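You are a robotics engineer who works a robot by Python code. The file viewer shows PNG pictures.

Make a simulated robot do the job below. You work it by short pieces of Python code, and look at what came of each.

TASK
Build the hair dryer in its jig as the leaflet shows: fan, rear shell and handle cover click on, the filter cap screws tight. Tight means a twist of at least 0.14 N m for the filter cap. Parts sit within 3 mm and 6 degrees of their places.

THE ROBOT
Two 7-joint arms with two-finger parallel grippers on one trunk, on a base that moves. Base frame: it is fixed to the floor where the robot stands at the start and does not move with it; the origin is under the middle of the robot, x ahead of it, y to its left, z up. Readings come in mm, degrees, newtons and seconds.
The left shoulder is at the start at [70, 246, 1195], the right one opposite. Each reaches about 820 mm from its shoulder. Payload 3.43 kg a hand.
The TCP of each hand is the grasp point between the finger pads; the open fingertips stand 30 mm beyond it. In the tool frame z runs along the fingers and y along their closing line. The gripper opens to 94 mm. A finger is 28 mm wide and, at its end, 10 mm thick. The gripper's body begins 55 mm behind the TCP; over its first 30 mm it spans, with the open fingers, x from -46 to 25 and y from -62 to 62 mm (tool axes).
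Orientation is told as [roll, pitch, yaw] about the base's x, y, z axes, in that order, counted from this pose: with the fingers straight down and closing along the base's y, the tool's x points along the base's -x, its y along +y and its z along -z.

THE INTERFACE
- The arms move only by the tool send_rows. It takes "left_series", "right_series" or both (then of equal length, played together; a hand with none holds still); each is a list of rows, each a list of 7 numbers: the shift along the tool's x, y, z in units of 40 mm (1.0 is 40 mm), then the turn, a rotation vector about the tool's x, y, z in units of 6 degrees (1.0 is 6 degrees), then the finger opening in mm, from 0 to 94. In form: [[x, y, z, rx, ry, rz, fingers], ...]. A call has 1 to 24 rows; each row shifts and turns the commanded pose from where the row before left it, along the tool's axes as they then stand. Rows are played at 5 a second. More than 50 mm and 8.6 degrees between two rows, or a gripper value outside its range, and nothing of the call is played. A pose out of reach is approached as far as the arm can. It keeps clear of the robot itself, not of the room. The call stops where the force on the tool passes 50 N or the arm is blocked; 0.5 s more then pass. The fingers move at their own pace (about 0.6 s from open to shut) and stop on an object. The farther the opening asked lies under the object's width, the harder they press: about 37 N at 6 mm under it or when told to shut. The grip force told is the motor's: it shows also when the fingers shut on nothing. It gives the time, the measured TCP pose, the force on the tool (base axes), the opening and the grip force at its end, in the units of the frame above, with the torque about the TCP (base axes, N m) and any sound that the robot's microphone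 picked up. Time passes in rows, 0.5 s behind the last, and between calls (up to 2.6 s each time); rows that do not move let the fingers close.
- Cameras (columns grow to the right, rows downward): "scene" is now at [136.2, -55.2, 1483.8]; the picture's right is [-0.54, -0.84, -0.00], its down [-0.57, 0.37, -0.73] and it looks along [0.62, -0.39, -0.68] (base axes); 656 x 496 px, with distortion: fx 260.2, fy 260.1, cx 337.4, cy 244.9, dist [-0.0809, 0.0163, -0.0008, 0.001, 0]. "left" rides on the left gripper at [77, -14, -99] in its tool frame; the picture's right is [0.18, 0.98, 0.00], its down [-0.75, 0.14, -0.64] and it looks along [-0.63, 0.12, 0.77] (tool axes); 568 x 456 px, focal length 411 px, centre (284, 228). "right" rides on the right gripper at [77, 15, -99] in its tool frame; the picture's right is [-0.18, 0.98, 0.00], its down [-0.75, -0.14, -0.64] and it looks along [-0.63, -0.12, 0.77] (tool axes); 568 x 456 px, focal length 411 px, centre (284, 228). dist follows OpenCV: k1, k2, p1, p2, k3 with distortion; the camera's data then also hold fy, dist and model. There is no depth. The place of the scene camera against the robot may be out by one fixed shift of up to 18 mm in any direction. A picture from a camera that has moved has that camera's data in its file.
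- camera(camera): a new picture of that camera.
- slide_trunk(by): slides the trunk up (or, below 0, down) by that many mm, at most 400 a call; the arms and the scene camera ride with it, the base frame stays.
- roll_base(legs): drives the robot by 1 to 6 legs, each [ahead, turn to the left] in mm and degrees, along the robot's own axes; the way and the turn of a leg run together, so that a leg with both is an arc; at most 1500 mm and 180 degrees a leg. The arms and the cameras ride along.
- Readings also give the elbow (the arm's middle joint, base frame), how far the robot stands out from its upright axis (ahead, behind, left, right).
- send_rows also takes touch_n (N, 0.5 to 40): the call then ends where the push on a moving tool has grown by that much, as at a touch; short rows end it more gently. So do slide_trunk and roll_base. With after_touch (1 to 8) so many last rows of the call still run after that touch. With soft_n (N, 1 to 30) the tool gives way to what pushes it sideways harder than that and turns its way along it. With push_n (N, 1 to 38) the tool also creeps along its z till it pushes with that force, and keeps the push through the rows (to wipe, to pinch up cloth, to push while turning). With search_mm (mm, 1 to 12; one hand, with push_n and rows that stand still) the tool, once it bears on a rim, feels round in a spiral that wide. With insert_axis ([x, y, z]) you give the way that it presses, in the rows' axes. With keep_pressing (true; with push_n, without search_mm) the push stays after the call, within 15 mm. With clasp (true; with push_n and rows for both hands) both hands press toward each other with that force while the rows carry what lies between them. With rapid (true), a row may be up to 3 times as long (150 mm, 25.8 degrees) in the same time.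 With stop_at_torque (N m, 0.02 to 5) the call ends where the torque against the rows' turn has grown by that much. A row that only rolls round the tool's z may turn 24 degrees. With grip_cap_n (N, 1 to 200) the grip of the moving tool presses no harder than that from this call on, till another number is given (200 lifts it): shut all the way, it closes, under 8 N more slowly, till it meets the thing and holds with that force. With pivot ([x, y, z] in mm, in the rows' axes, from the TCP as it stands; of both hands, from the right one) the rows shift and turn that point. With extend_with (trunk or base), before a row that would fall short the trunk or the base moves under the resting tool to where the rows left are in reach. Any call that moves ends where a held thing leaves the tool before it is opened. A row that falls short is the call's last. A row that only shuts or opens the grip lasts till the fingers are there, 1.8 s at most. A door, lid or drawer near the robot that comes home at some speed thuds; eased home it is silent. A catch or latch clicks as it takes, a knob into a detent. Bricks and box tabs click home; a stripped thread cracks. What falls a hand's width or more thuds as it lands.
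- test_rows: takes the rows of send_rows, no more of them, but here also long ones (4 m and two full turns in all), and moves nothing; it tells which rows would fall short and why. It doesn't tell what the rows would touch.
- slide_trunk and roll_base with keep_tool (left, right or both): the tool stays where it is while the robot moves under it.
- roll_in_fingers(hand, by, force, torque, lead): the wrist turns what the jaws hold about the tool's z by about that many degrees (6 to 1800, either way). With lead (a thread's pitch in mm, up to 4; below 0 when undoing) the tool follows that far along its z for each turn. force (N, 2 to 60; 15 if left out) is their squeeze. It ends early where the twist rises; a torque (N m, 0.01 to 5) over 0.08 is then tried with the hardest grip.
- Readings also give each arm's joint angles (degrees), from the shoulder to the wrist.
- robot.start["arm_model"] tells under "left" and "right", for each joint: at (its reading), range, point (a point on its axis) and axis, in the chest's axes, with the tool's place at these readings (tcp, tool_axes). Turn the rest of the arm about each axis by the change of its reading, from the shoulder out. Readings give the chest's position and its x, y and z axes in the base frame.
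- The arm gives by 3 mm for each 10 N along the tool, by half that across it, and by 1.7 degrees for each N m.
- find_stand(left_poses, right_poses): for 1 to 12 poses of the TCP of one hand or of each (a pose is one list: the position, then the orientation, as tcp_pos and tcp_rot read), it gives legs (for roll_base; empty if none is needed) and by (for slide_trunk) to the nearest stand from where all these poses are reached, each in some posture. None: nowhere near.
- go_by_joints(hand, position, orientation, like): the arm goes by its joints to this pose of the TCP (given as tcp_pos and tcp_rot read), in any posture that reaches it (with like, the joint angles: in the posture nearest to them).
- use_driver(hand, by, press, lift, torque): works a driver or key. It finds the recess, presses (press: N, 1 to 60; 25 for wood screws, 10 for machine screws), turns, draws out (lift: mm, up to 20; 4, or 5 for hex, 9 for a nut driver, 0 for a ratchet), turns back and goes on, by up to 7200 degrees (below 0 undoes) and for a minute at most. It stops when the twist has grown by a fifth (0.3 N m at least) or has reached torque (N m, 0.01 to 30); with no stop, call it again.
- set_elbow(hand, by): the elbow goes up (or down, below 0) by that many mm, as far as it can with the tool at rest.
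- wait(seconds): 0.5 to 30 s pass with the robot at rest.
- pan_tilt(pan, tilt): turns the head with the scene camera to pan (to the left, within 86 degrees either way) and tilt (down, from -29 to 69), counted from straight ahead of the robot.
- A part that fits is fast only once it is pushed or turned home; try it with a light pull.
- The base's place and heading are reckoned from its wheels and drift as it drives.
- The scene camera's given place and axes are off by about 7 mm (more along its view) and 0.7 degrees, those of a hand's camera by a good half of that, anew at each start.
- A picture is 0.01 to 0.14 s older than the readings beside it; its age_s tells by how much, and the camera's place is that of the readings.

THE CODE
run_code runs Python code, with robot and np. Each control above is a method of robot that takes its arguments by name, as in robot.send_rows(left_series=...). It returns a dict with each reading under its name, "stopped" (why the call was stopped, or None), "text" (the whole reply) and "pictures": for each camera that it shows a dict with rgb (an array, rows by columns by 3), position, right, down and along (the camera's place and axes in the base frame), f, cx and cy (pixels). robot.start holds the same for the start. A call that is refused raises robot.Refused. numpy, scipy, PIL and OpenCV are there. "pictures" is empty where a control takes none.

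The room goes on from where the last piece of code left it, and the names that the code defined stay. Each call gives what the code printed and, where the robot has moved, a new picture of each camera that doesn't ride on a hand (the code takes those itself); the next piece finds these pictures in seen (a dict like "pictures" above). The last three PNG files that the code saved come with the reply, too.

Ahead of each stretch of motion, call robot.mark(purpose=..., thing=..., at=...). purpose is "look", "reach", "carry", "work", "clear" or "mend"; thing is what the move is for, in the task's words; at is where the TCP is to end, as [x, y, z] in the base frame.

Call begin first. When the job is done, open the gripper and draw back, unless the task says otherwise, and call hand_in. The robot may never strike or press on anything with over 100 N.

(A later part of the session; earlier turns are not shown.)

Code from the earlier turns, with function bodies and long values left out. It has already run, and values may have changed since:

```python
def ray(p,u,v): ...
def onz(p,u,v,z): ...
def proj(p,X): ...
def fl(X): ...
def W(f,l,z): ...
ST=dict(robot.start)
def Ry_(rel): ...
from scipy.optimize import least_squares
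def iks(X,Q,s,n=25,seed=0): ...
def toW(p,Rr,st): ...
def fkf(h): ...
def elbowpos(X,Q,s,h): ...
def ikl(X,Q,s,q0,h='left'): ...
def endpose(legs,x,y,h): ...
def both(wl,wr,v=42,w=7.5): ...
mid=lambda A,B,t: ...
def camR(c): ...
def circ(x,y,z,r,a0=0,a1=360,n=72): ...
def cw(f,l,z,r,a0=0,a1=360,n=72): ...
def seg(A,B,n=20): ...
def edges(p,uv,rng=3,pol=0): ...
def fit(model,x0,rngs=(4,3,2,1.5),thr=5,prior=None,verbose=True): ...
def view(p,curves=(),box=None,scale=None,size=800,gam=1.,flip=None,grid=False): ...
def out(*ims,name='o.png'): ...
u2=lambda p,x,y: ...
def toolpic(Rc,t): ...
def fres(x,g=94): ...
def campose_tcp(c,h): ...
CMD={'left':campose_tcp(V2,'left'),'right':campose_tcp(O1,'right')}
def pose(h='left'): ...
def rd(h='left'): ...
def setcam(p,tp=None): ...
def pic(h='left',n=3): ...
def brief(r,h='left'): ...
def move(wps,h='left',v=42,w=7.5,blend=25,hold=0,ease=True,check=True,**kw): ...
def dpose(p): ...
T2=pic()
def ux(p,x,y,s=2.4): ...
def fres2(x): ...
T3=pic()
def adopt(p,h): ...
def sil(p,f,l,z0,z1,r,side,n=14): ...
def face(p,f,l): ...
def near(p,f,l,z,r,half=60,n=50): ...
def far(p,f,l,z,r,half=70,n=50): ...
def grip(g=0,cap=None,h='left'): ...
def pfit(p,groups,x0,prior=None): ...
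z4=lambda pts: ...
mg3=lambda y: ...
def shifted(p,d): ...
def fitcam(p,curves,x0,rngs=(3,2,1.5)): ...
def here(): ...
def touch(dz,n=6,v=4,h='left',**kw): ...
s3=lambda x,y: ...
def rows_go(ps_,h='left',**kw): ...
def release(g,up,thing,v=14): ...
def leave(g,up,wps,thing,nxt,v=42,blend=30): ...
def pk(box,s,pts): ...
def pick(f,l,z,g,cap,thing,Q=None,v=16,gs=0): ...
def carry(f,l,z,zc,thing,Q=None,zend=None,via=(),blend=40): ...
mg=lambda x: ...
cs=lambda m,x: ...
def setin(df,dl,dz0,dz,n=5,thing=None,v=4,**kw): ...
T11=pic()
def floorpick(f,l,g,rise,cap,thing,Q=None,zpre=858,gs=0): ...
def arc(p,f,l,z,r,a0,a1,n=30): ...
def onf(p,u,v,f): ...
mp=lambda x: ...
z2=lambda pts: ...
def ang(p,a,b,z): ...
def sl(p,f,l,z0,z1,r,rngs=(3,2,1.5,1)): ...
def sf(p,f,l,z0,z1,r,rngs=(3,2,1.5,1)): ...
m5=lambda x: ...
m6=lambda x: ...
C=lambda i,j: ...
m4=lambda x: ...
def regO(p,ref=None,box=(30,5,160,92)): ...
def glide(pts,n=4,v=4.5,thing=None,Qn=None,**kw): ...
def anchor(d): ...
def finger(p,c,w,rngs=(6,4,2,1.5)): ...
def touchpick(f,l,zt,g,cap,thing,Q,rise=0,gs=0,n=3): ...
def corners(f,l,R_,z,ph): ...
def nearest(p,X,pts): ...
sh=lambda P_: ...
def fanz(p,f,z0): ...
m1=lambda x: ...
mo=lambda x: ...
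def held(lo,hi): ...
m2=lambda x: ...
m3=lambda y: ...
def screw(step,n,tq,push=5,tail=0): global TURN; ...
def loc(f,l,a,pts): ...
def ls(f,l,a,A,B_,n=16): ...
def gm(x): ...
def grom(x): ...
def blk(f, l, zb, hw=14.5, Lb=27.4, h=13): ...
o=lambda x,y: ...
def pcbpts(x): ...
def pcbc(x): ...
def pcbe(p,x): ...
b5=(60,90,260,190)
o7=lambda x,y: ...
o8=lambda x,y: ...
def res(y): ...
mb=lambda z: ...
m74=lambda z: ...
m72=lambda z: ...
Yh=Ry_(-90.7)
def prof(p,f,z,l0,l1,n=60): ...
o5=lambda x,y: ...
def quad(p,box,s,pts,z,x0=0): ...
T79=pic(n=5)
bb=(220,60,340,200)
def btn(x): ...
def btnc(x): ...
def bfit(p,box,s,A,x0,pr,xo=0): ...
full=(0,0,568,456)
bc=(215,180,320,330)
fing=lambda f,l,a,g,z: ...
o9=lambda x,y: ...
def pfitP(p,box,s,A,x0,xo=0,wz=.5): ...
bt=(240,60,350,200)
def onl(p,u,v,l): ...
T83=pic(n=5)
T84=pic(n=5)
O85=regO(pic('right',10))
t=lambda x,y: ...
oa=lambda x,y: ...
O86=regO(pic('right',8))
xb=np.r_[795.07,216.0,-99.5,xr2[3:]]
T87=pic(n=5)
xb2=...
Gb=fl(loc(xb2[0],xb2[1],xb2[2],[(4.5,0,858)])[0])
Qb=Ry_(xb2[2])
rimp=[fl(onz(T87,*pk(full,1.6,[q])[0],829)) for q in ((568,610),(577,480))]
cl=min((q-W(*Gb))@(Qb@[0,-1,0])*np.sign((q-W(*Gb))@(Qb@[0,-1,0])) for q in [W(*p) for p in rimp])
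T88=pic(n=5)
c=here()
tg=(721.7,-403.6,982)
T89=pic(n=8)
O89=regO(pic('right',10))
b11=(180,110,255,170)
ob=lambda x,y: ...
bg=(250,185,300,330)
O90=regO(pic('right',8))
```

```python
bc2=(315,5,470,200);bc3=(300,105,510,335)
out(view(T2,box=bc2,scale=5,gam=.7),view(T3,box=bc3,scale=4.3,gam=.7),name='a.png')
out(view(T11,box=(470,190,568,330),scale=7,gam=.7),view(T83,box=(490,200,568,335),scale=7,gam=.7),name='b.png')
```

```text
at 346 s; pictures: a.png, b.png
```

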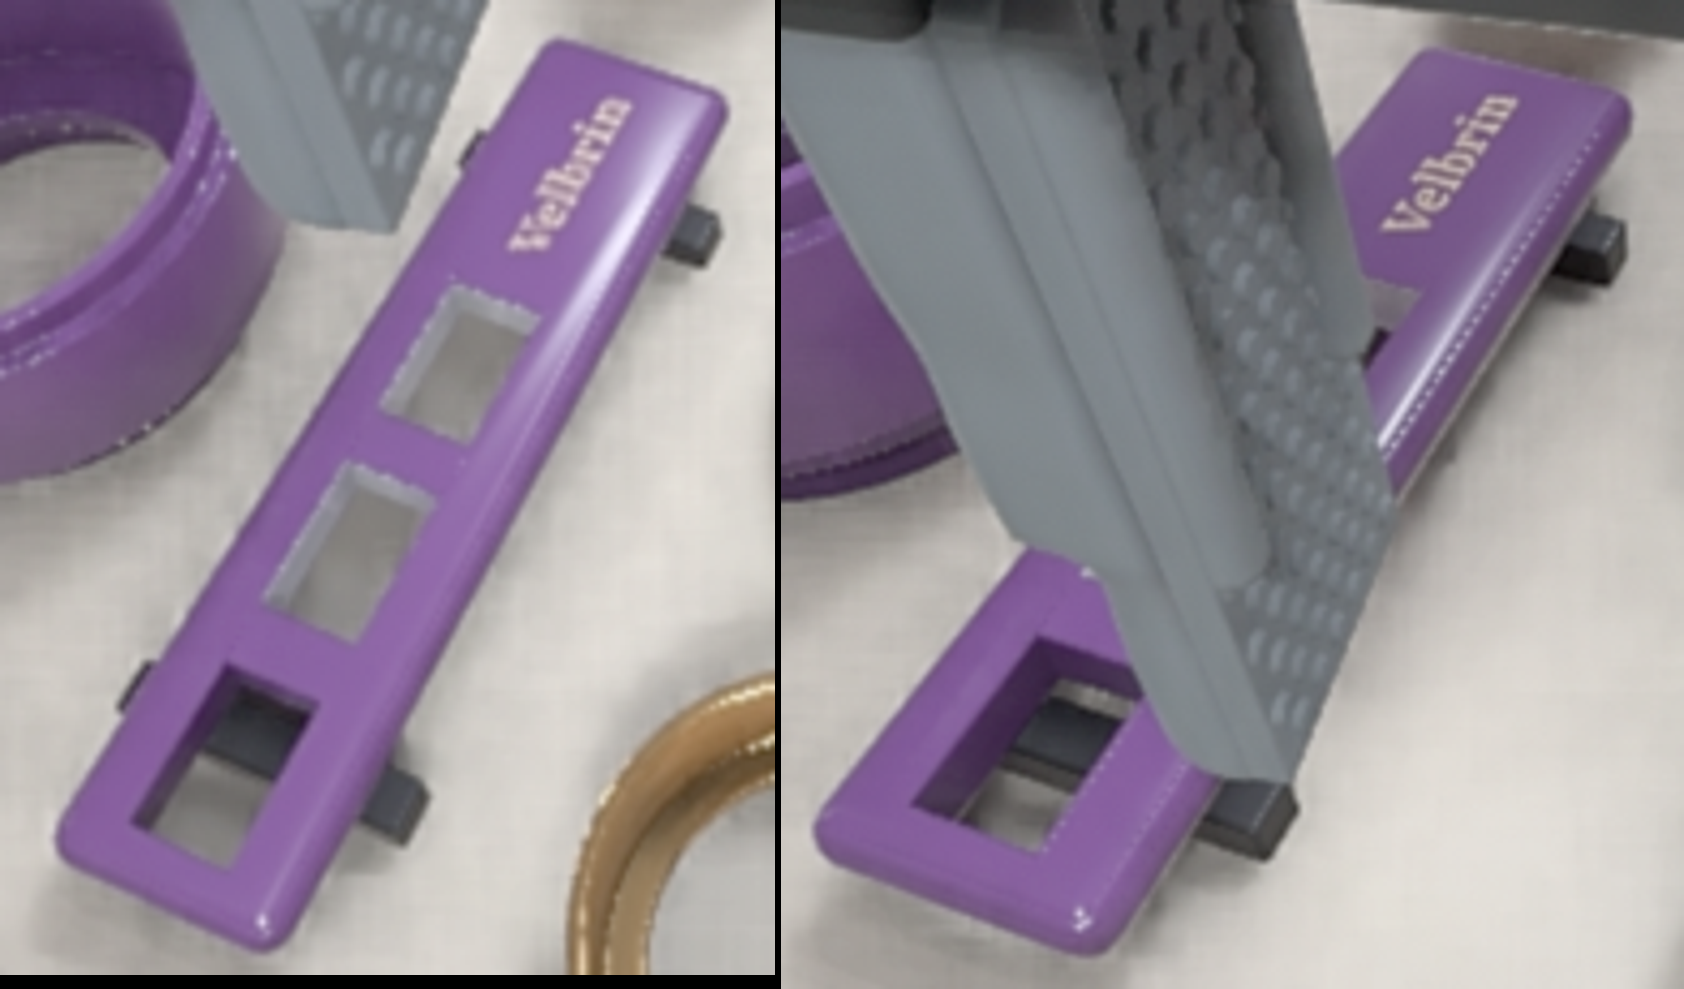

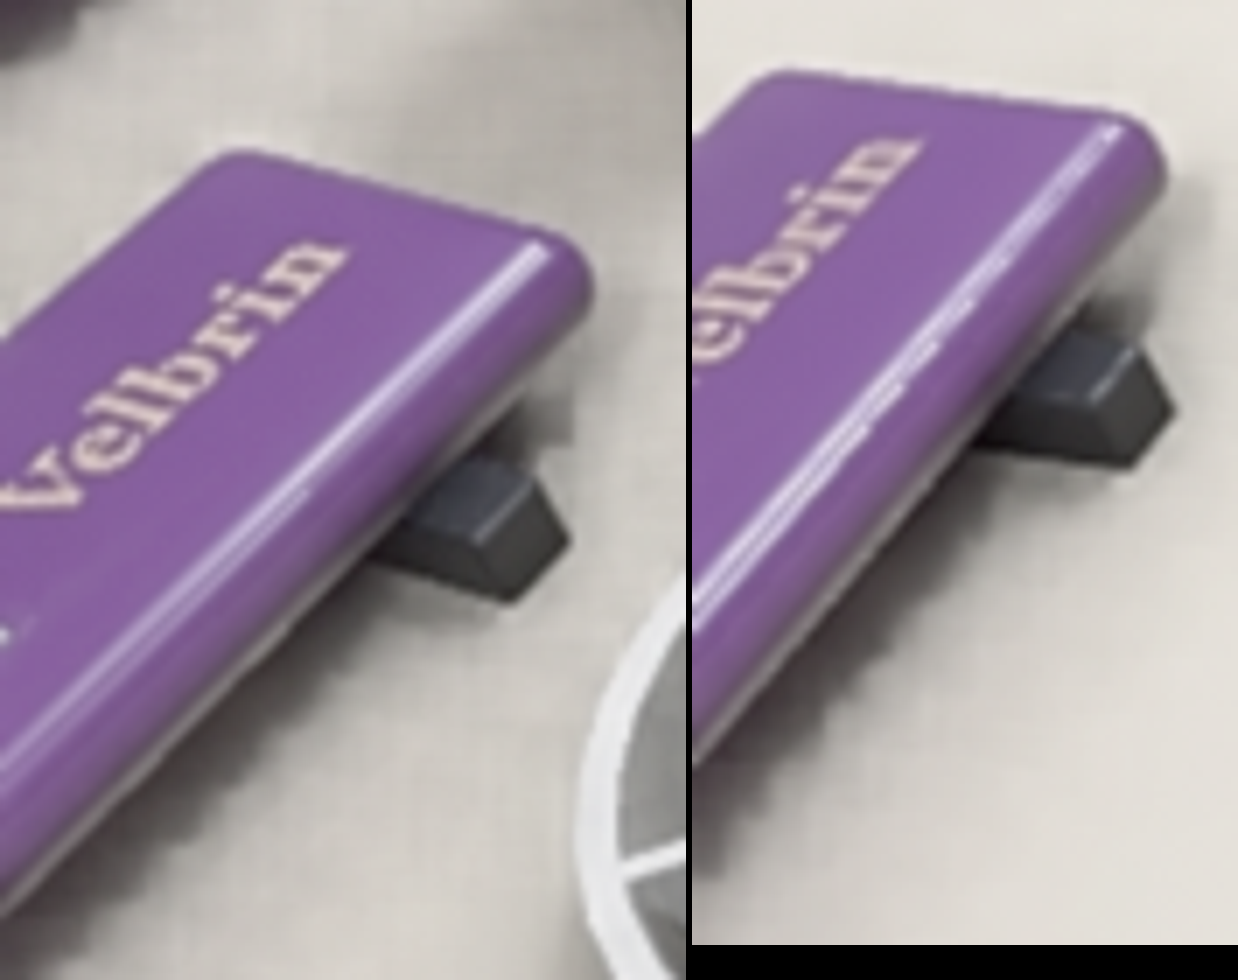

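```python
def cov(x):
    f,l,a,zt,hl,hw,p=x[:7];D={}
    for i,s in enumerate((-p,0,p),1):
        for nm,(ds,du) in dict(FL=(1,1),FR=(1,-1),NR=(-1,-1),NL=(-1,1)).items(): D[f'h{i}{nm}']=loc(f,l,a,[(s+ds*hl,du*hw,zt)])[0]
    return D
def cfit(p,box,s,A,x0,pr,xo=0):
    def res(x):
        D=cov(x);return np.concatenate([proj(p,D[k][None])[0]-pk(box,s,[(v[0]-xo,v[1])])[0] for k,v in A.items()]+[pr(x)])
    so=least_squares(res,x0);print(np.round(so.x,2),np.round(so.fun,1));return so.x
xc2=cfit(T2,bc2,5,dict(h1FL=(226,660),h1FR=(320,700),h1NR=(232,873),h1NL=(130,822),h2FL=(349,461),h2FR=(437,498),h2NR=(356,644),h2NL=(263,602),h3FL=(457,283),h3FR=(541,316),h3NR=(468,444),h3NL=(380,408)),[965,150,-99,834,11,7.5,31.8],lambda x:[(x[6]-31.78)*20])
xc79=cfit(T79,bc,6,dict(h2FR=(232,268),h2NR=(427,393),h2NL=(304,490),h2FL=(108,358),h1FR=(513,445),h1FL=(388,548)),xc2,lambda x:[(x[6]-31.78)*20,(x[3]-834.5)*1])
def su(x,X): d=fl(X)-[x[0],x[1],0];t=np.radians(x[2]);return np.round([d[0]*np.cos(t)+d[1]*np.sin(t),-d[0]*np.sin(t)+d[1]*np.cos(t),d[2]],1)
print('outline',[su(xc2,onz(T2,*pk(bc2,5,[q])[0],xc2[3]-3)) for q in ((160,912),(640,62),(80,785),(330,385),(520,72),(330,860),(520,510),(715,145))])
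print('stands',[su(xc2,onz(T2,*pk(bc2,5,[q])[0],821)) for q in ((407,848),(432,800),(705,268),(722,238))])
D=cov(xc79);c0=D['h2FR'];print('hole depth',[ (d,np.round((np.array([bc[2],bc[3]])-.5-proj(T79,(c0-[0,0,d])[None])[0])*6)) for d in (6,7,8,9)])
```

```text
[967.07 149.56 -99.36 830.85  11.47   7.75  31.78] [-0.3 -0.2 -0.5 -0.6  0.7  0.8  0.  -0.2  0.1  0.1 -0.4  0.2 -0.1  0.2  0.1 -0.1  0.4  0.  -0.1  0.1 -0.1 -0.1  0.1 -0.2  0. ]
[ 964.3   149.07 -100.    834.63   11.33    7.89   31.78] [-0.2 -0.1 -0.   0.2 -0.  -0.1 -0.2 -0.1  0.4  0.1 -0.   0.   0.   0.1]
outline [array([-50.7,  -1.2, 827.8]), array([ 93.7,   0.7, 827.8]), array([-41.3,  18.4, 827.8]), array([ 21.9,  18.3, 827.8]), array([ 84.2,  19.1, 827.8]), array([-37. , -18.6, 827.8]), array([ 15.1, -18.9, 827.8]), array([ 83.2, -18.7, 827.8])]
stands [array([-30.9, -25.3, 821. ]), array([-24.2, -25.4, 821. ]), array([ 64.8, -25. , 821. ]), array([ 70.9, -25.2, 821. ])]
hole depth [(6, array([233., 318.])), (7, array([233., 325.])), (8, array([233., 333.])), (9, array([232., 341.]))]
at 346 s; pictures: none, as the robot has not moved
```

```python
xc=np.array([965.5,149.4,-99.4,834,11.35,7.8,31.78]);Qc=Ry_(xc[2]);Gc=fl(loc(xc[0],xc[1],xc[2],[(21,0,856)])[0]);print(Gc)
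q,Q=CMD['left'];release(20,45,'blue button')
robot.mark(purpose='reach',thing='handle cover',at=W(Gc[0],Gc[1],884).tolist())
r=move([(q+[0,0,22],Q,20),(q+W(0,-3,50),Q,20),(W(722,-408,1062),Yh,24),(W(765,-260,1060),Yh,40),(W(Gc[0],Gc[1],940),Qc,50),(W(Gc[0],Gc[1],884),Qc,50)],blend=26)
T91=pic(n=5);O91=regO(pic('right',10))
def covc(x,hw=18.25,s0=-49.5,s1=91.5):
    D=cov(x);E=(('FL','FR'),('FR','NR'),('NR','NL'),('NL','FL'));f,l,a,z=x[:4];z-=3
    return [np.concatenate([seg(D[f'h{i}{a_}'],D[f'h{i}{b_}'],8) for i in (1,2,3) for a_,b_ in E]),np.concatenate([ls(f,l,a,(s0,u,z),(s1,u,z),40) for u in (hw,-hw)]+[ls(f,l,a,(s,hw,z),(s,-hw,z),10) for s in (s0,s1)])]
bv=(190,0,390,330)
out(view(T91,covc(xc),box=bv,scale=3,gam=.7),view(O91,box=b5,scale=5.5,gam=.6),name='a.png')
```

```text
[962.07 128.68 856.  ]
t 346.5 stop: None | read [ 719.69 -401.22  972.  ] cmd [ 721.7  -403.85  968.  ] rot [  0.2  -0.3 -90.3] F [-0.4  0.3  0.8] T [-0.01, 0.03, -0.03] w 20.3 gf 0.0
t 351.1 stop: None | read [956.26 133.18 888.6 ] cmd [962.07 128.68 884.  ] rot [  0.4  -0.4 -98.8] F [ 0.62 -0.34  0.3 ] T [-0.02, -0.01, -0.04] w 49.9 gf 0.1
 reg [-0.29 -0.15] 0.982
at 351 s; pictures: scene, a.png
```

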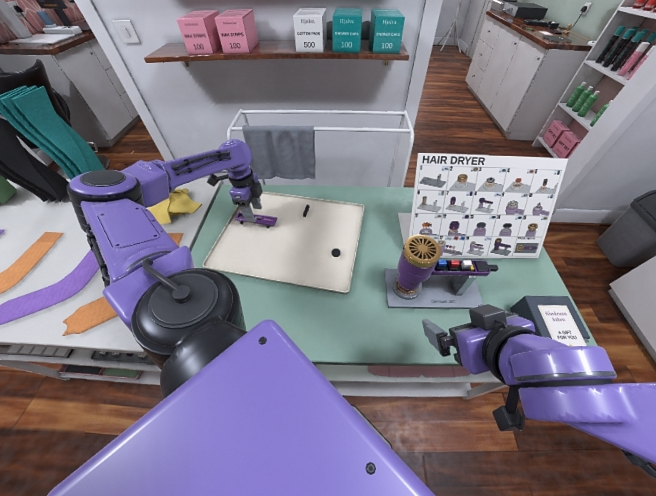

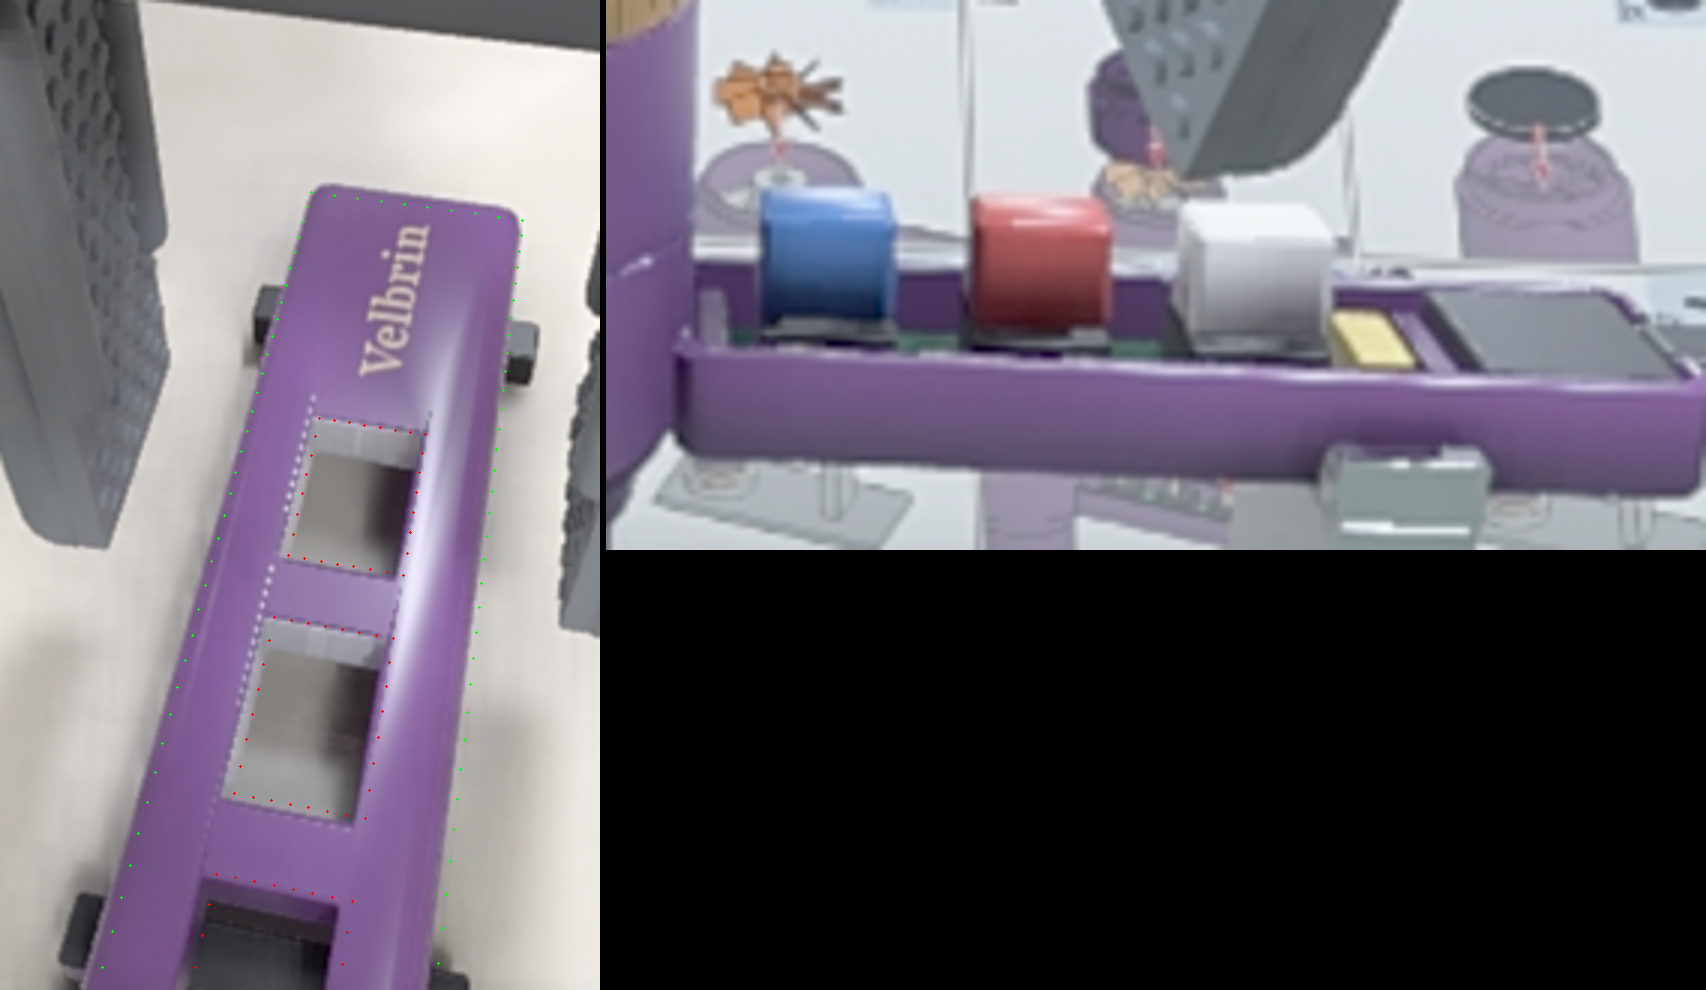

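```python
xc91=cfit(T91,bv,3,dict(h3FL=(315,418),h3FR=(425,433),h3NR=(395,577),h3NL=(281,557),h2FL=(264,617),h2FR=(385,638),h2NR=(352,827),h2NL=(223,798),h1FL=(203,877),h1FR=(339,906)),xc,lambda x:[(x[6]-31.78)*20])
def cedge(p,x,zs=-3.5,rng=((-35,-36),(80,80))):
    return [(p,ls(x[0],x[1],x[2],(-18,x[4],x[3]+zs),(58,x[4],x[3]+zs),70)),(p,ls(x[0],x[1],x[2],(-18,-x[4],x[3]+zs),(58,-x[4],x[3]+zs),70))]
me=lambda z:cedge(T91,[z[0],xc91[1],z[1],xc91[3],z[2]])
ze=fit(me,[xc91[0],xc91[2],18.2],rngs=(3,2,1.5))
out(view(T91,covc(xc91)[:1]+cs(me,ze),box=(220,0,380,280),scale=3.6,gam=.7))
print(su(xc91,onz(T91,*pk(bv,3,[(420,195)])[0],xc91[3]-1.5)))
```

```text
[ 966.73  150.56 -100.12  836.01   11.54    7.73   31.78] [-0.1  0.7  1.  -0.2 -0.5 -0.4  0.1 -0.  -0.7 -0.  -0.2 -0.5 -0.3  0.4  0.4 -0.1  0.2  0.1  0.1 -0.   0. ]
fit [966.57 -99.92  18.18] n 140 med|e| 0.11
[ 92.1  -0.4 834.5]
at 351 s; pictures: o.png
```

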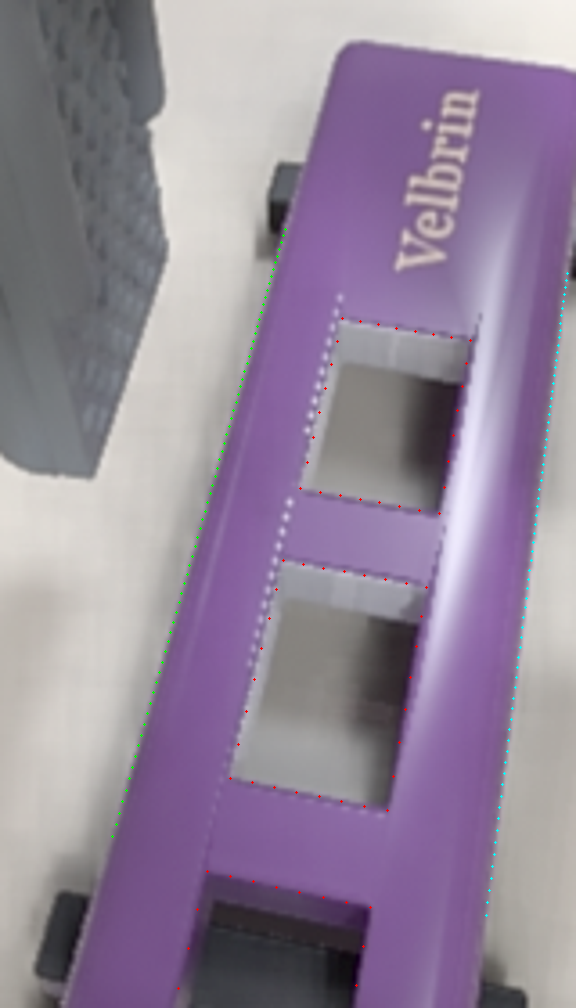

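```python
def onu(p,uv,x,u):
    o,d=ray(p,*uv);t=np.radians(x[2]);n=W(-np.sin(t),np.cos(t),0);c=W(x[0],x[1],0)
    return su(x,o+d*(u-(o-c)@n)/(d@n))
print('side bottom',[onu(T79,pk(bc,6,[q])[0],xc79,17.5) for q in ((95,528),(505,823))],'top',xc79[3])
print('stand top',[onu(T79,pk(bc,6,[q])[0],xc79,25) for q in ((280,748),(347,795))],'stand foot',[onu(T79,pk(bc,6,[q])[0],xc79,25) for q in ((282,800),(345,848))])
D=cov(xc91);print('hole depth',[(d,np.round((np.array([bv[2],bv[3]])-.5-proj(T91,((D['h3FL']+D['h3FR'])/2-[0,0,d])[None])[0])*3)) for d in (0,7,8,9,10)])
```

```text
side bottom [array([  3.9,  17.5, 826.2]), array([-41.3,  17.5, 826.3])] top 834.6343727009922
stand top [array([-24.3,  25. , 827.9]), array([-31.4,  25. , 828.3])] stand foot [array([-24.8,  25. , 821.2]), array([-31.5,  25. , 821.2])]
hole depth [(0, array([368., 425.])), (7, array([367., 451.])), (8, array([367., 455.])), (9, array([366., 459.])), (10, array([366., 462.]))]
at 351 s; pictures: none, as the robot has not moved
```

```python
xc=xc91.copy();xc[0]=966.6;xc[2]=-100.0;Qc=Ry_(xc[2]);Gc=fl(loc(xc[0],xc[1],xc[2],[(21,0,858.2)])[0])
r=pick(Gc[0],Gc[1],Gc[2],48,200,'handle cover',Q=Qc,v=13);held(31,39)
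T92=pic(n=5)
c=here();tg=(721.2,-455,987);Yc=Ry_(-90.4)
robot.mark(purpose='carry',thing='handle cover',at=W(*tg).tolist())
r=move([(W(c[0],c[1],925),Qc,0),(W(755,-200,1060),Yc,0),(W(tg[0],-468,1064),Yc,0),(W(tg[0],-461,1015),Yc,0),(W(*tg),Yc,0)],blend=24)
held(31,39)
T93=pic(n=8);O93=regO(pic('right',10))
b12=(35,95,260,200)
out(view(T93,box=bv,scale=3,gam=.55),view(O93,box=b12,scale=5.5,gam=.6),name='a.png')
out(view(T92,covc(xc),box=bv,scale=3,gam=.7),name='b.png')
```

```text
t 352.2 stop: None | read [958.14 133.84 861.9 ] cmd [962.95 129.88 858.2 ] rot [  0.5  -0.2 -99.7] F [0.04 0.22 0.1 ] T [0.04, -0.02, 0.04] w 48.1 gf 0.1
t 353.5 stop: None | read [958.57 133.44 861.4 ] cmd [962.95 129.88 858.2 ] rot [  0.5  -0.2 -99.7] F [ 0.15 -0.16  0.1 ] T [0.04, -0.05, 0.01] w 34.9 gf 36.2
t 358.3 stop: None | read [ 716.9 -452.   991.2] cmd [ 721.2 -455.   987. ] rot [  0.3  -0.1 -90. ] F [ 0.37 -0.2  -0.6 ] T [-0.03, 0.04, 0.0] w 34.9 gf 36.9
 reg [0.08 0.15] 0.984
at 358 s; pictures: scene, a.png, b.png
```

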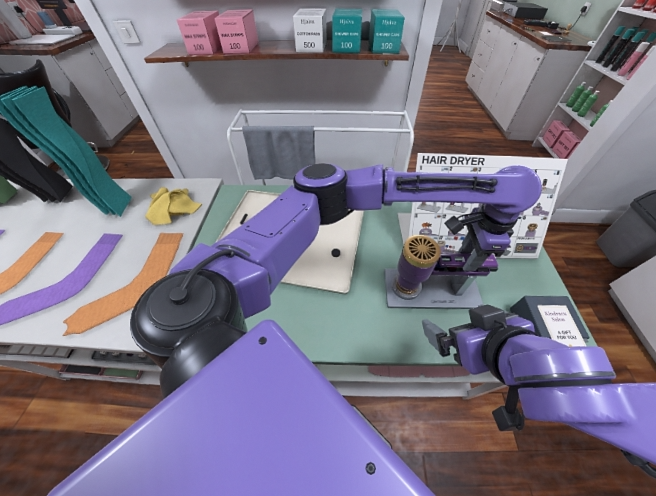

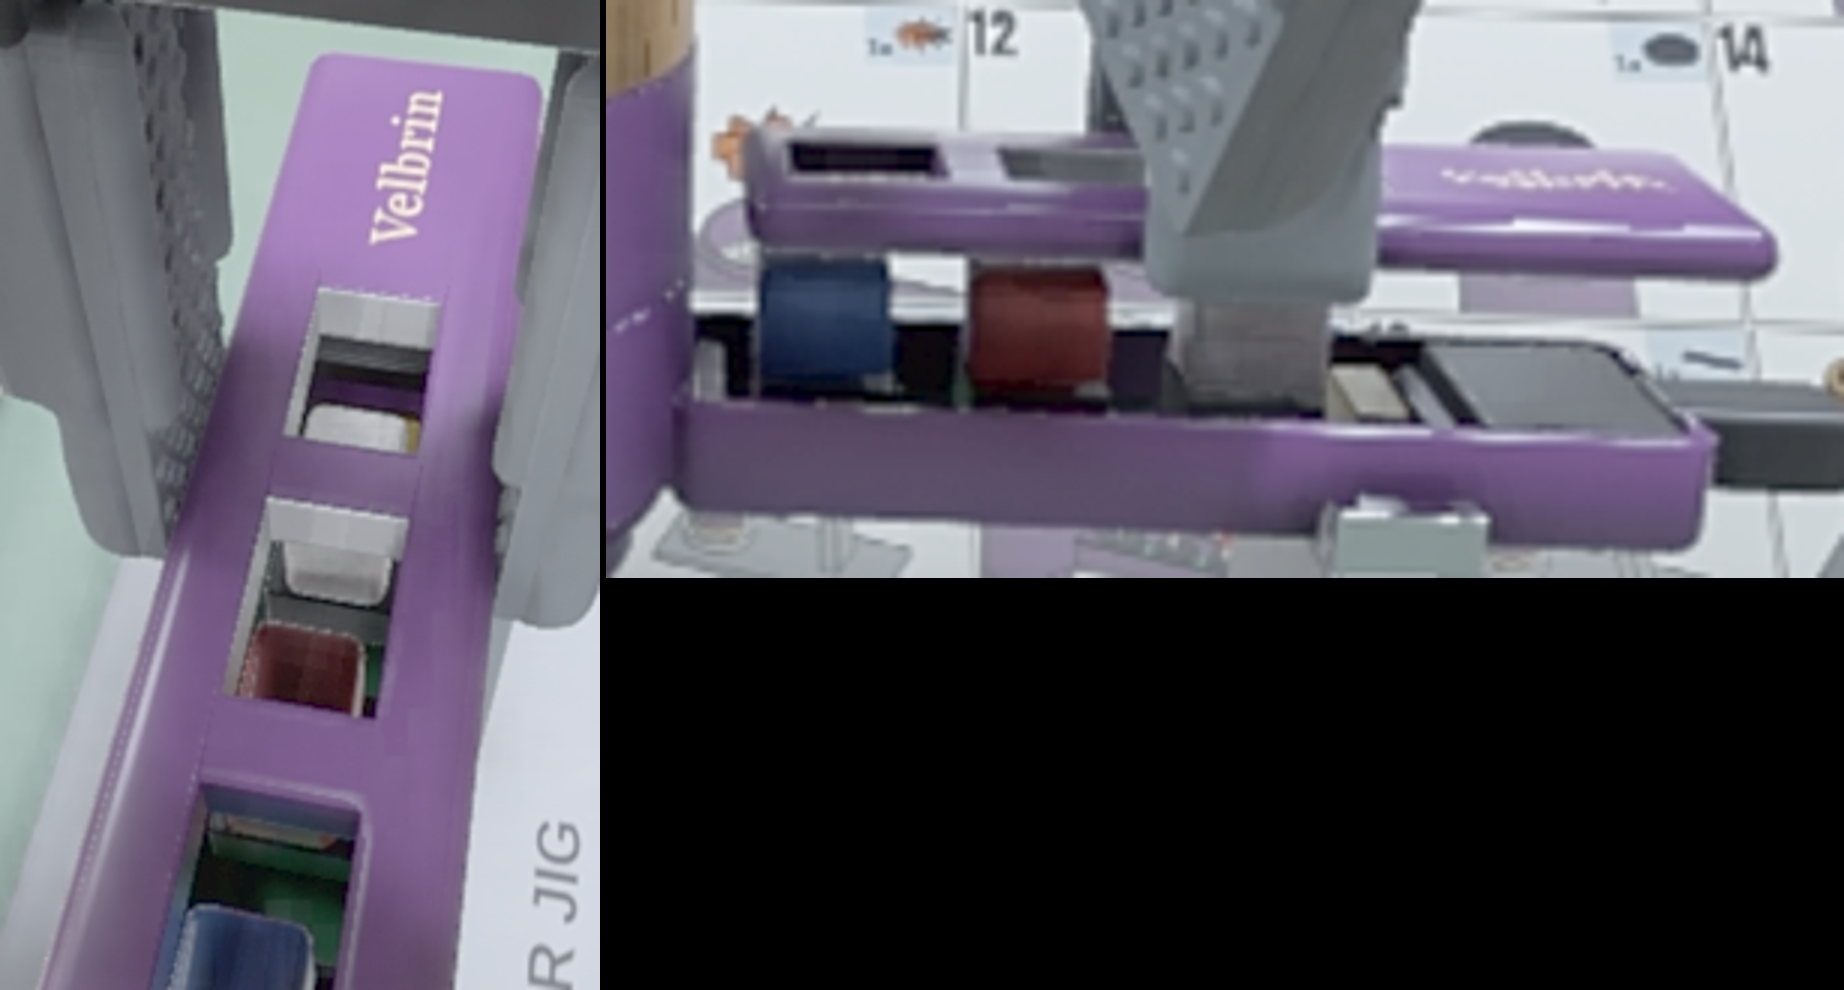

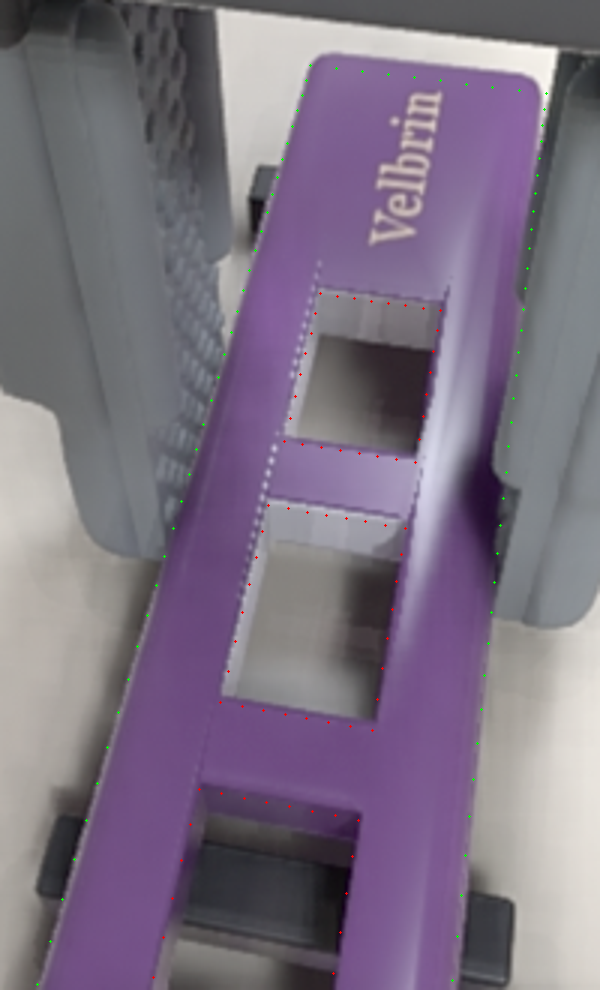

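```python
oc=lambda x,y:pk(b12,5.5,[(x-606,y)])[0]
print('cover near end',onf(O93,*oc(745,200),712),'far end',onf(O93,*oc(1777,250),704.5),'handle end',onf(O93,*oc(1717,445),704),onf(O93,*oc(1706,520),704))
print('cover bottom',[onf(O93,*oc(*q),703.5) for q in ((800,250),(1120,258),(1400,268),(1740,279))],'tip',onf(O93,*oc(1270,301),696))
print('rim top',[onf(O93,*oc(*q),705) for q in ((800,404),(1120,417),(1400,425),(1660,436))])
print('hole1',[onf(O93,*oc(*q),f) for q,f in (((788,176),713),((947,180),713),((790,142),728.5),((935,145),728.5))])
print('buttons',[onf(O93,*oc(*q),f) for q,f in (((759,320),726),((893,320),716),((968,325),726),((1110,325),716))],'top',onf(O93,*oc(830,262),722))
print('body',onf(O93,*oc(692,240),721))
x93=cfit(T93,bv,3,dict(h3FL=(319,287),h3FR=(446,302),h3NR=(417,456),h3NL=(283,435),h2FL=(266,498),h2FR=(408,519),h2NR=(376,719),h2NL=(221,694),h1FL=(202,781),h1FR=(362,812)),[721,-434,-90.4,965,11.5,7.75,31.78],lambda x:[(x[6]-31.78)*20])
bz=(255,0,345,205)
out(view(T93,box=(255,95,345,205),scale=8,gam=.5),view(T93,box=(270,0,360,110),scale=8,gam=.45))
```

```text
cover near end [ 712.   -388.79  963.23] far end [ 704.5  -529.24  962.78] handle end [ 704.   -524.25  933.84] [ 704.   -524.02  922.38]
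cover bottom [array([ 703.5 , -396.28,  959.2 ]), array([ 703.5 , -440.73,  959.34]), array([ 703.5 , -478.9 ,  959.02]), array([ 703.5 , -524.34,  958.8 ])] tip [ 696.   -459.47  956.75]
rim top [array([ 705.  , -397.07,  934.98]), array([ 705.  , -442.45,  934.61]), array([ 705.  , -481.36,  934.8 ]), array([ 705.  , -516.92,  934.43])]
hole1 [array([ 713.  , -394.95,  966.7 ]), array([ 713.  , -417.7 ,  966.71]), array([ 728.5 , -396.17,  966.44]), array([ 728.5 , -417.89,  966.52])]
buttons [array([ 726.  , -392.09,  938.52]), array([ 716.  , -411.17,  943.56]), array([ 726.  , -423.68,  938.74]), array([ 716.  , -442.67,  943.8 ])] top [ 722.   -402.2   949.94]
body [ 721.   -381.49  953.24]
[ 721.3  -434.69  -90.19  965.46   11.52    7.91   31.78] [-0.1  0.2  1.3 -0.5 -0.5  0.5 -0.2  0.4 -0.7  0.1 -0.  -0.4 -0.2 -0.9  0.1  0.1  0.7  0.2 -0.2  0.3 -0. ]
at 358 s; pictures: o.png
```

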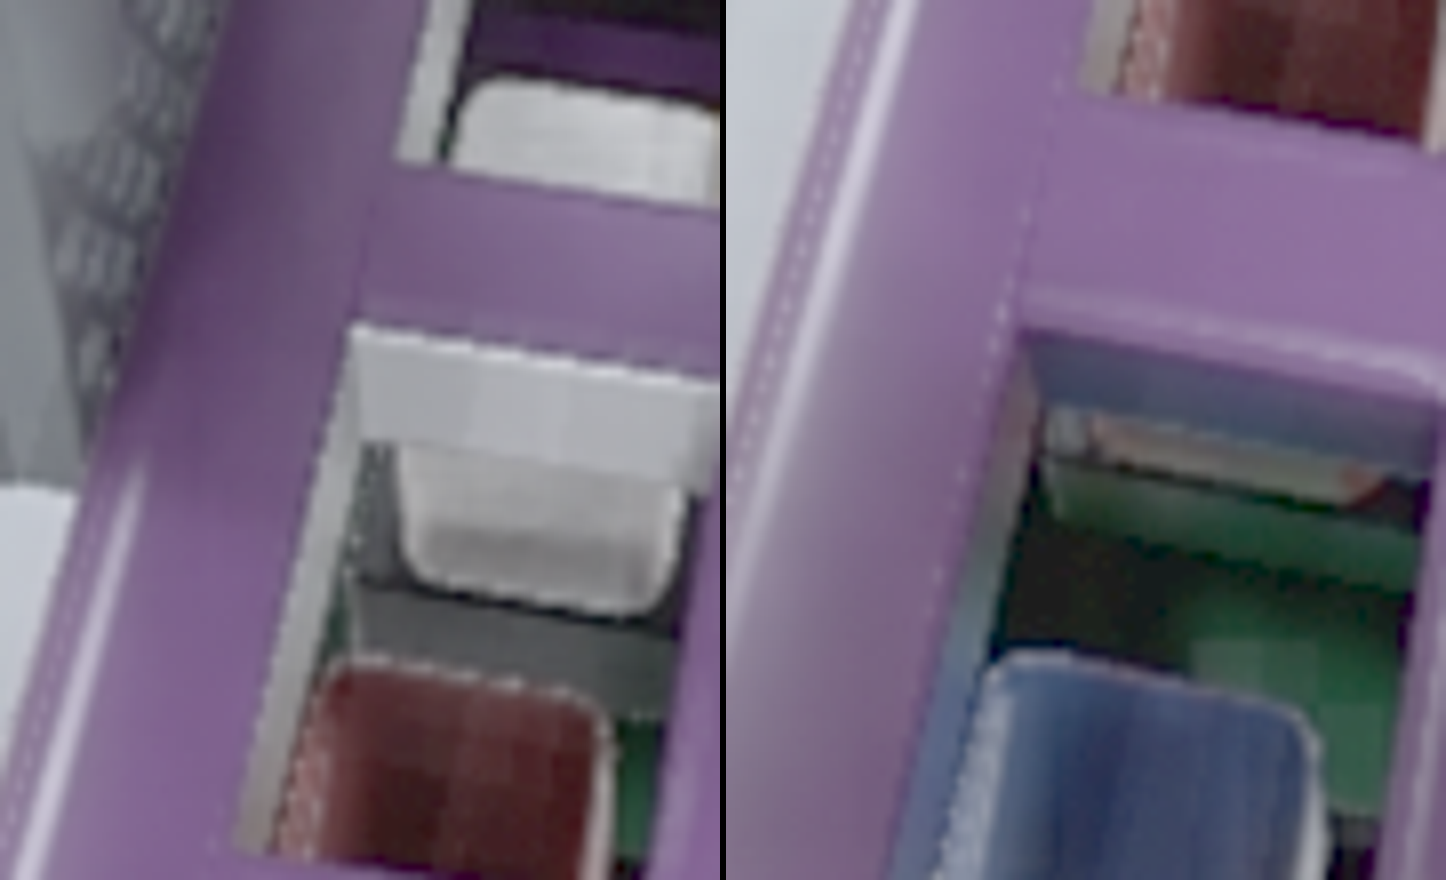

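```python
A=lambda x,y,z:fl(onz(T93,*pk((255,95,345,205),8,[(x,y)])[0],z));Bq=lambda x,y,z:fl(onz(T93,*pk((270,0,360,110),8,[(x-726,y)])[0],z))
for z in (947,):
    print('white',A(450,155,z),A(400,500,940),A(683,520,940));print('red',A(305,730,z),A(275,845,z),A(612,760,z-1),A(606,860,z-1));print('blue',Bq(975,720,z),Bq(940,860,z),Bq(1323,780,z-1),Bq(1326,860,z-3))
mh=lambda z:[(T93,ls(z[0],-434.7,z[1],(-36,z[2],x93[3]-4),(0,z[2],x93[3]-4),60)),(T93,ls(z[0],-434.7,z[1],(-36,-z[2],x93[3]-4),(5,-z[2],x93[3]-4),60)),(T93,ls(z[0],-434.7,z[1],(50,z[2],x93[3]-4),(85,z[2],x93[3]-4),30))]
zh=fit(mh,[721.3,-90.3,18.2],rngs=(3,2,1.5))
hd=lambda f:[ls(f,-434.7,-90.3,(-50,u,933),(90,u,933),60) for u in (18.2,-18.2)]
out(view(T93,cs(mh,zh)+hd(722.5),box=(215,0,385,320),scale=3.2,gam=.55))
```

```text
white [ 729.31 -467.63  947.  ] [ 728.89 -451.86  940.  ] [ 715.07 -453.26  940.  ]
red [ 729.98 -436.33  947.  ] [ 730.14 -430.93  947.  ] [ 716.35 -437.82  946.  ] [ 715.9  -433.24  946.  ]
blue [ 730.15 -405.24  947.  ] [ 730.26 -400.32  947.  ] [ 716.61 -405.78  946.  ] [ 716.07 -403.48  944.  ]
fit [721.17 -90.21  18.27] n 141 med|e| 0.08
at 358 s; pictures: o.png
```

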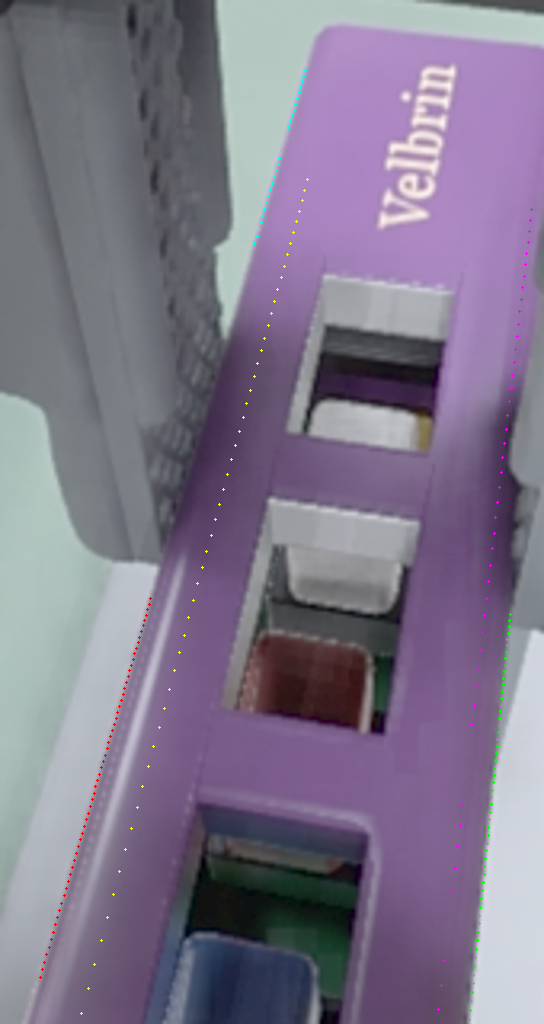

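```python
Yd=Ry_(-90.95)
r=glide([(1.45,4.8,-4),(1.45,4.8,-28)],n=5,v=3,thing='handle cover',Qn=Yd)
print(r['text'][-600:])
T94=pic(n=5);O94=regO(pic('right',10))
out(view(T94,box=bv,scale=3,gam=.55),view(O94,box=b12,scale=5.5,gam=.6),name='a.png')
```

```text
t 361.3 stop: stopped in row 11 (left hand): the force on the tool changed by as much as was asked; the commanded pose now lies on the row's line, as far along as the tool got | read [ 720.86 -448.12  969.7 ] cmd [ 723.36 -452.12  965.4 ] rot [  0.2  -0.2 -90.6] F [-0.28 -0.81  0.3 ] T [-0.01, 0.03, 0.01] w 34.9 gf 36.6
   > stopped in row 11 (left hand): the force on the tool changed by as much as was asked; the commanded pose now lies on the row's line, as far along as the tool got
 at [ 722.65 -450.2   965.4 ]
ngles: [120.3, 30.8, 69.2, 136.6, -97.6, -57.5, 75.3]
right_elbow: [20.6, -638.4, 1318.3]
left joints allow a turn about the tool's z of: [230.0, -190.0]
trunk travel left (down, up): [-773.0, 67.0]
robot x, y, heading: [193.2, -194.1, -60.3]
stands out: [622.0, 272.0, 419.0, 440.0]
chest position: [194.8, -190.8, 1192.3]
chest axes: [[0.496, -0.8683, -0.0002], [0.8683, 0.496, 0.0], [0.0001, -0.0002, 1.0]]
head pan, tilt: [45.1, 51.9]
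stopped in row 11 (left hand): the force on the tool changed by as much as was asked; the commanded pose now lies on the row's line, as far along as the tool got
 reg [-0.15  0.14] 0.985
at 361 s; pictures: scene, a.png
```

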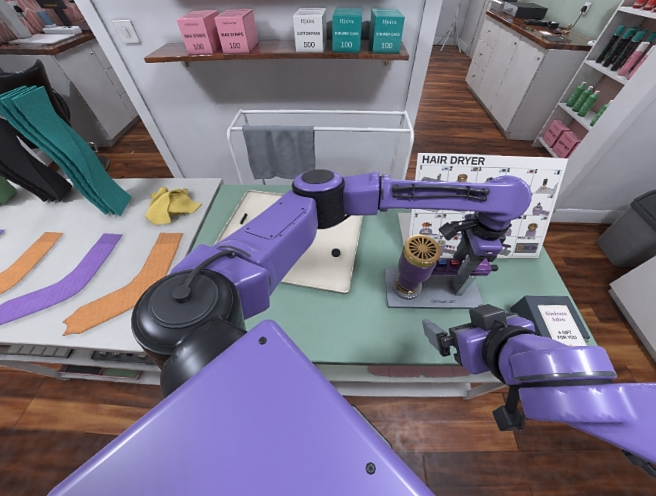

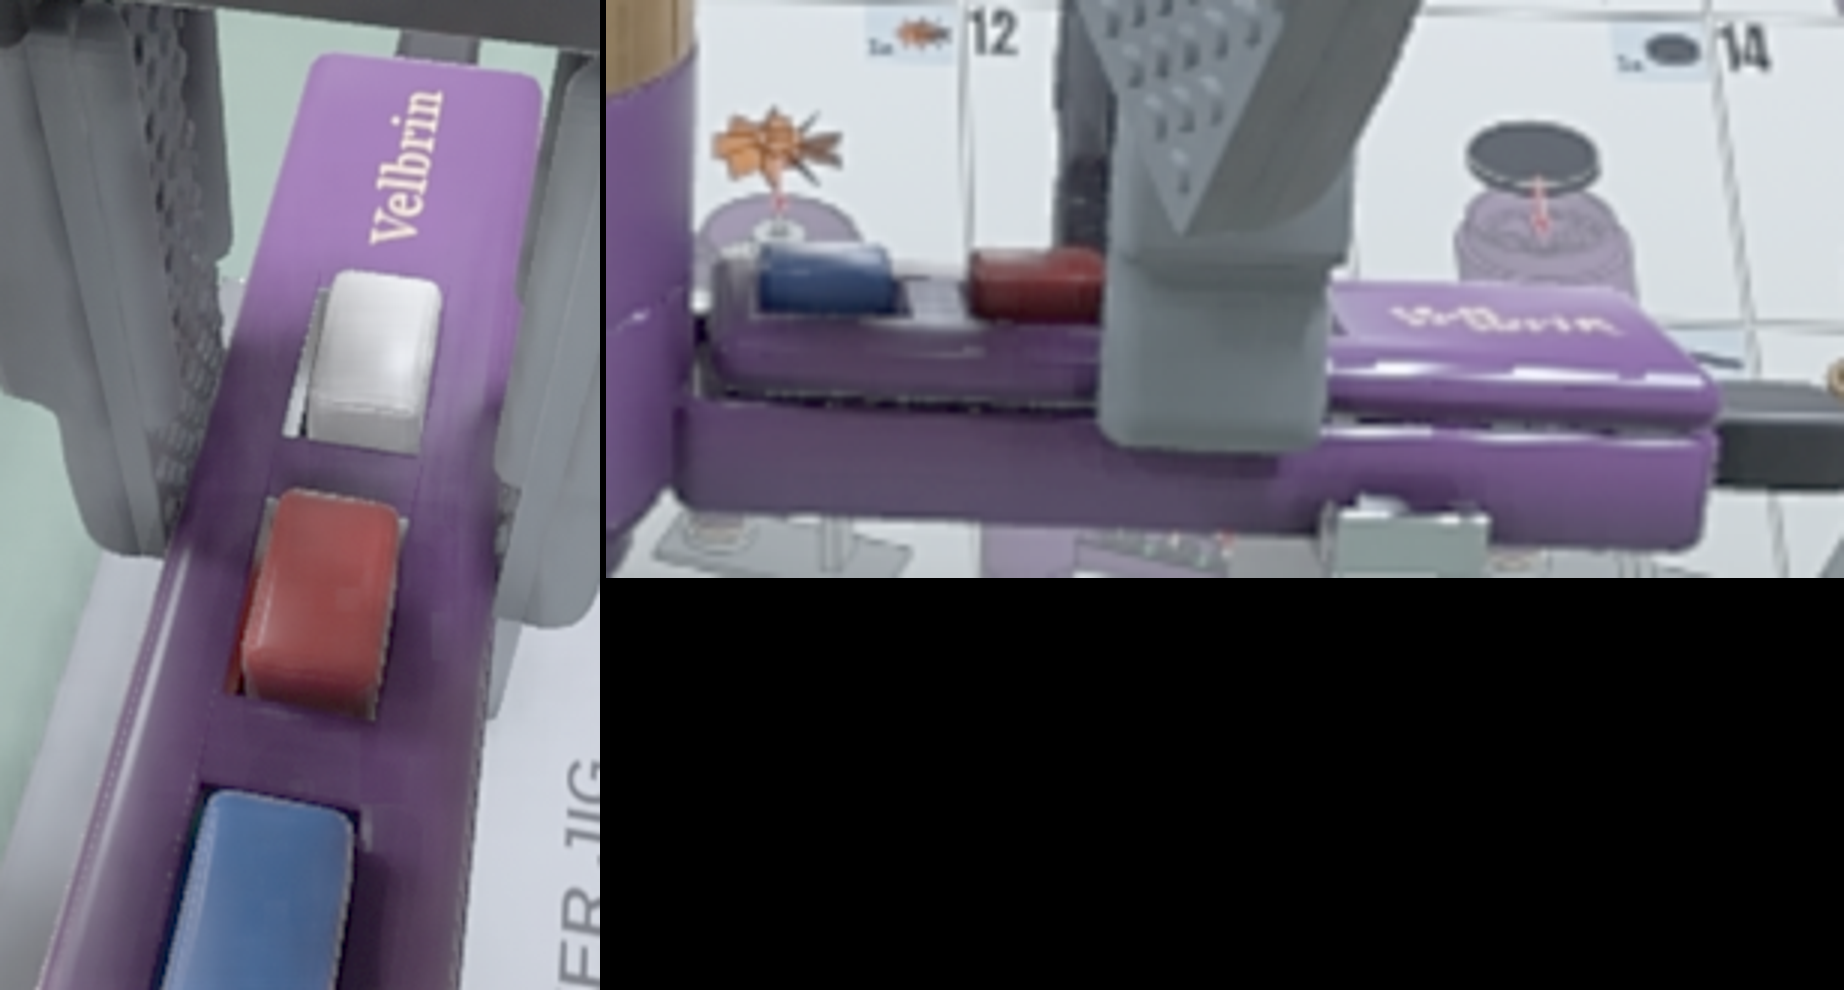

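```python
V=lambda x,y,z:fl(onz(T94,*pk(bv,3,[(x,y)])[0],z))
zc=x93[3]-(987-965.4)
x94=cfit(T94,bv,3,dict(h3FL=(319,287),h3NR=(417,456),h3NL=(283,435),h2FL=(266,498),h2FR=(408,519),h2NR=(376,719),h2NL=(221,694),h1FL=(202,781),h1FR=(362,812)),[721,-434,-90.4,zc,11.52,7.85,31.78],lambda x:[(x[6]-31.78)*20,(x[4]-11.52)*5])
print('tail',su(x94,W(*V(399,45,931))),su(x94,W(*V(477,50,931))))
for nm,pts in (('white',((318,350),(433,365))),('red',((255,590),(390,600))),('blue',((186,890),(344,900)))):
    a,b=[su(x94,W(*V(*q,z))) for q,z in zip(pts,(947,946.5))];print(nm,a,b,(a[1]+b[1])/2)
out(view(T94,box=(200,270,330,330),scale=8,gam=.6))
```

```text
[ 723.   -430.    -90.54  943.59   11.51    7.88   31.78] [ 0.3 -0.1  0.   0.5 -0.   0.2 -0.6 -0.1  0.4 -0.4 -0.1 -0.7 -0.1  0.1  0.4  0.1 -0.2  0.4  0.  -0.1]
tail [109.9   5.9 931. ] [110.9  -7.3 931. ]
white [ 30.6   5.6 947. ] [ 31.2  -8.2 946.5] -1.2999999999999998
red [ -1.4   6.4 947. ] [  0.2  -7.5 946.5] -0.5499999999999998
blue [-30.9   6.4 947. ] [-29.1  -7.5 946.5] -0.5499999999999998
at 361 s; pictures: o.png
```

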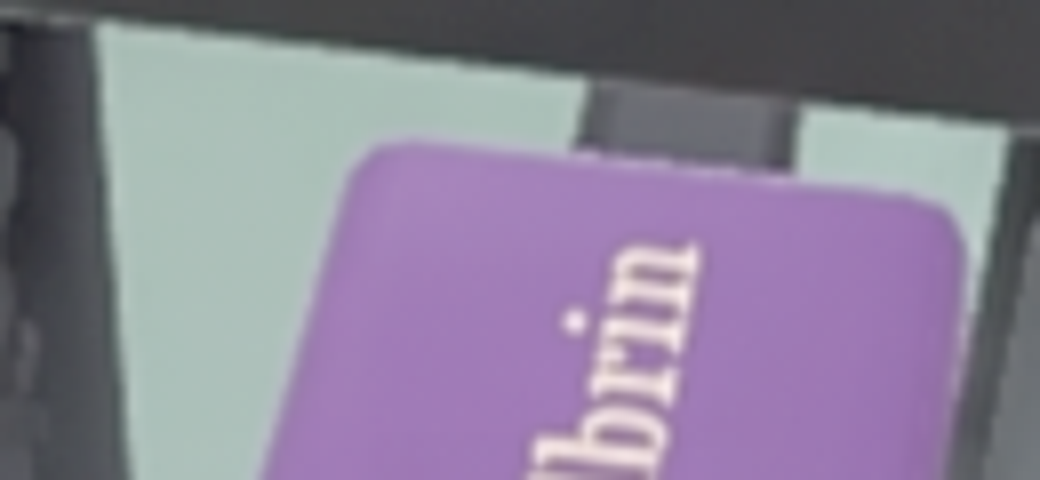

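```python
q,Q=CMD['left'];robot.mark(purpose='work',thing='handle cover',at=(q+W(-.6,0,-5)).tolist())
ps=[(q+W(-.6,0,dz),Q,0) for dz in (0,-1.3,-2.6,-3.8,-5,-5,-5)]
ST.pop('heard',None)
r=rows_go(ps);print('heard:',r.get('heard'),r.get('left_mean force'))
O95=regO(pic('right',10));T95=pic(n=5)
out(view(T95,box=bv,scale=3,gam=.55),view(O95,box=b12,scale=5.5,gam=.6),name='a.png')
```

```text
t 362.7 stop: None | read [ 721.33 -449.02  968.7 ] cmd [ 722.05 -450.2   960.4 ] rot [  0.4  -0.4 -90.5] F [1.18 0.24 8.  ] T [-0.04, 0.03, 0.0] w 34.9 gf 36.6
heard: None [0.83, 0.36, 7.97]
 reg [-0.53 -0.12] 0.985
at 363 s; pictures: scene, a.png
```

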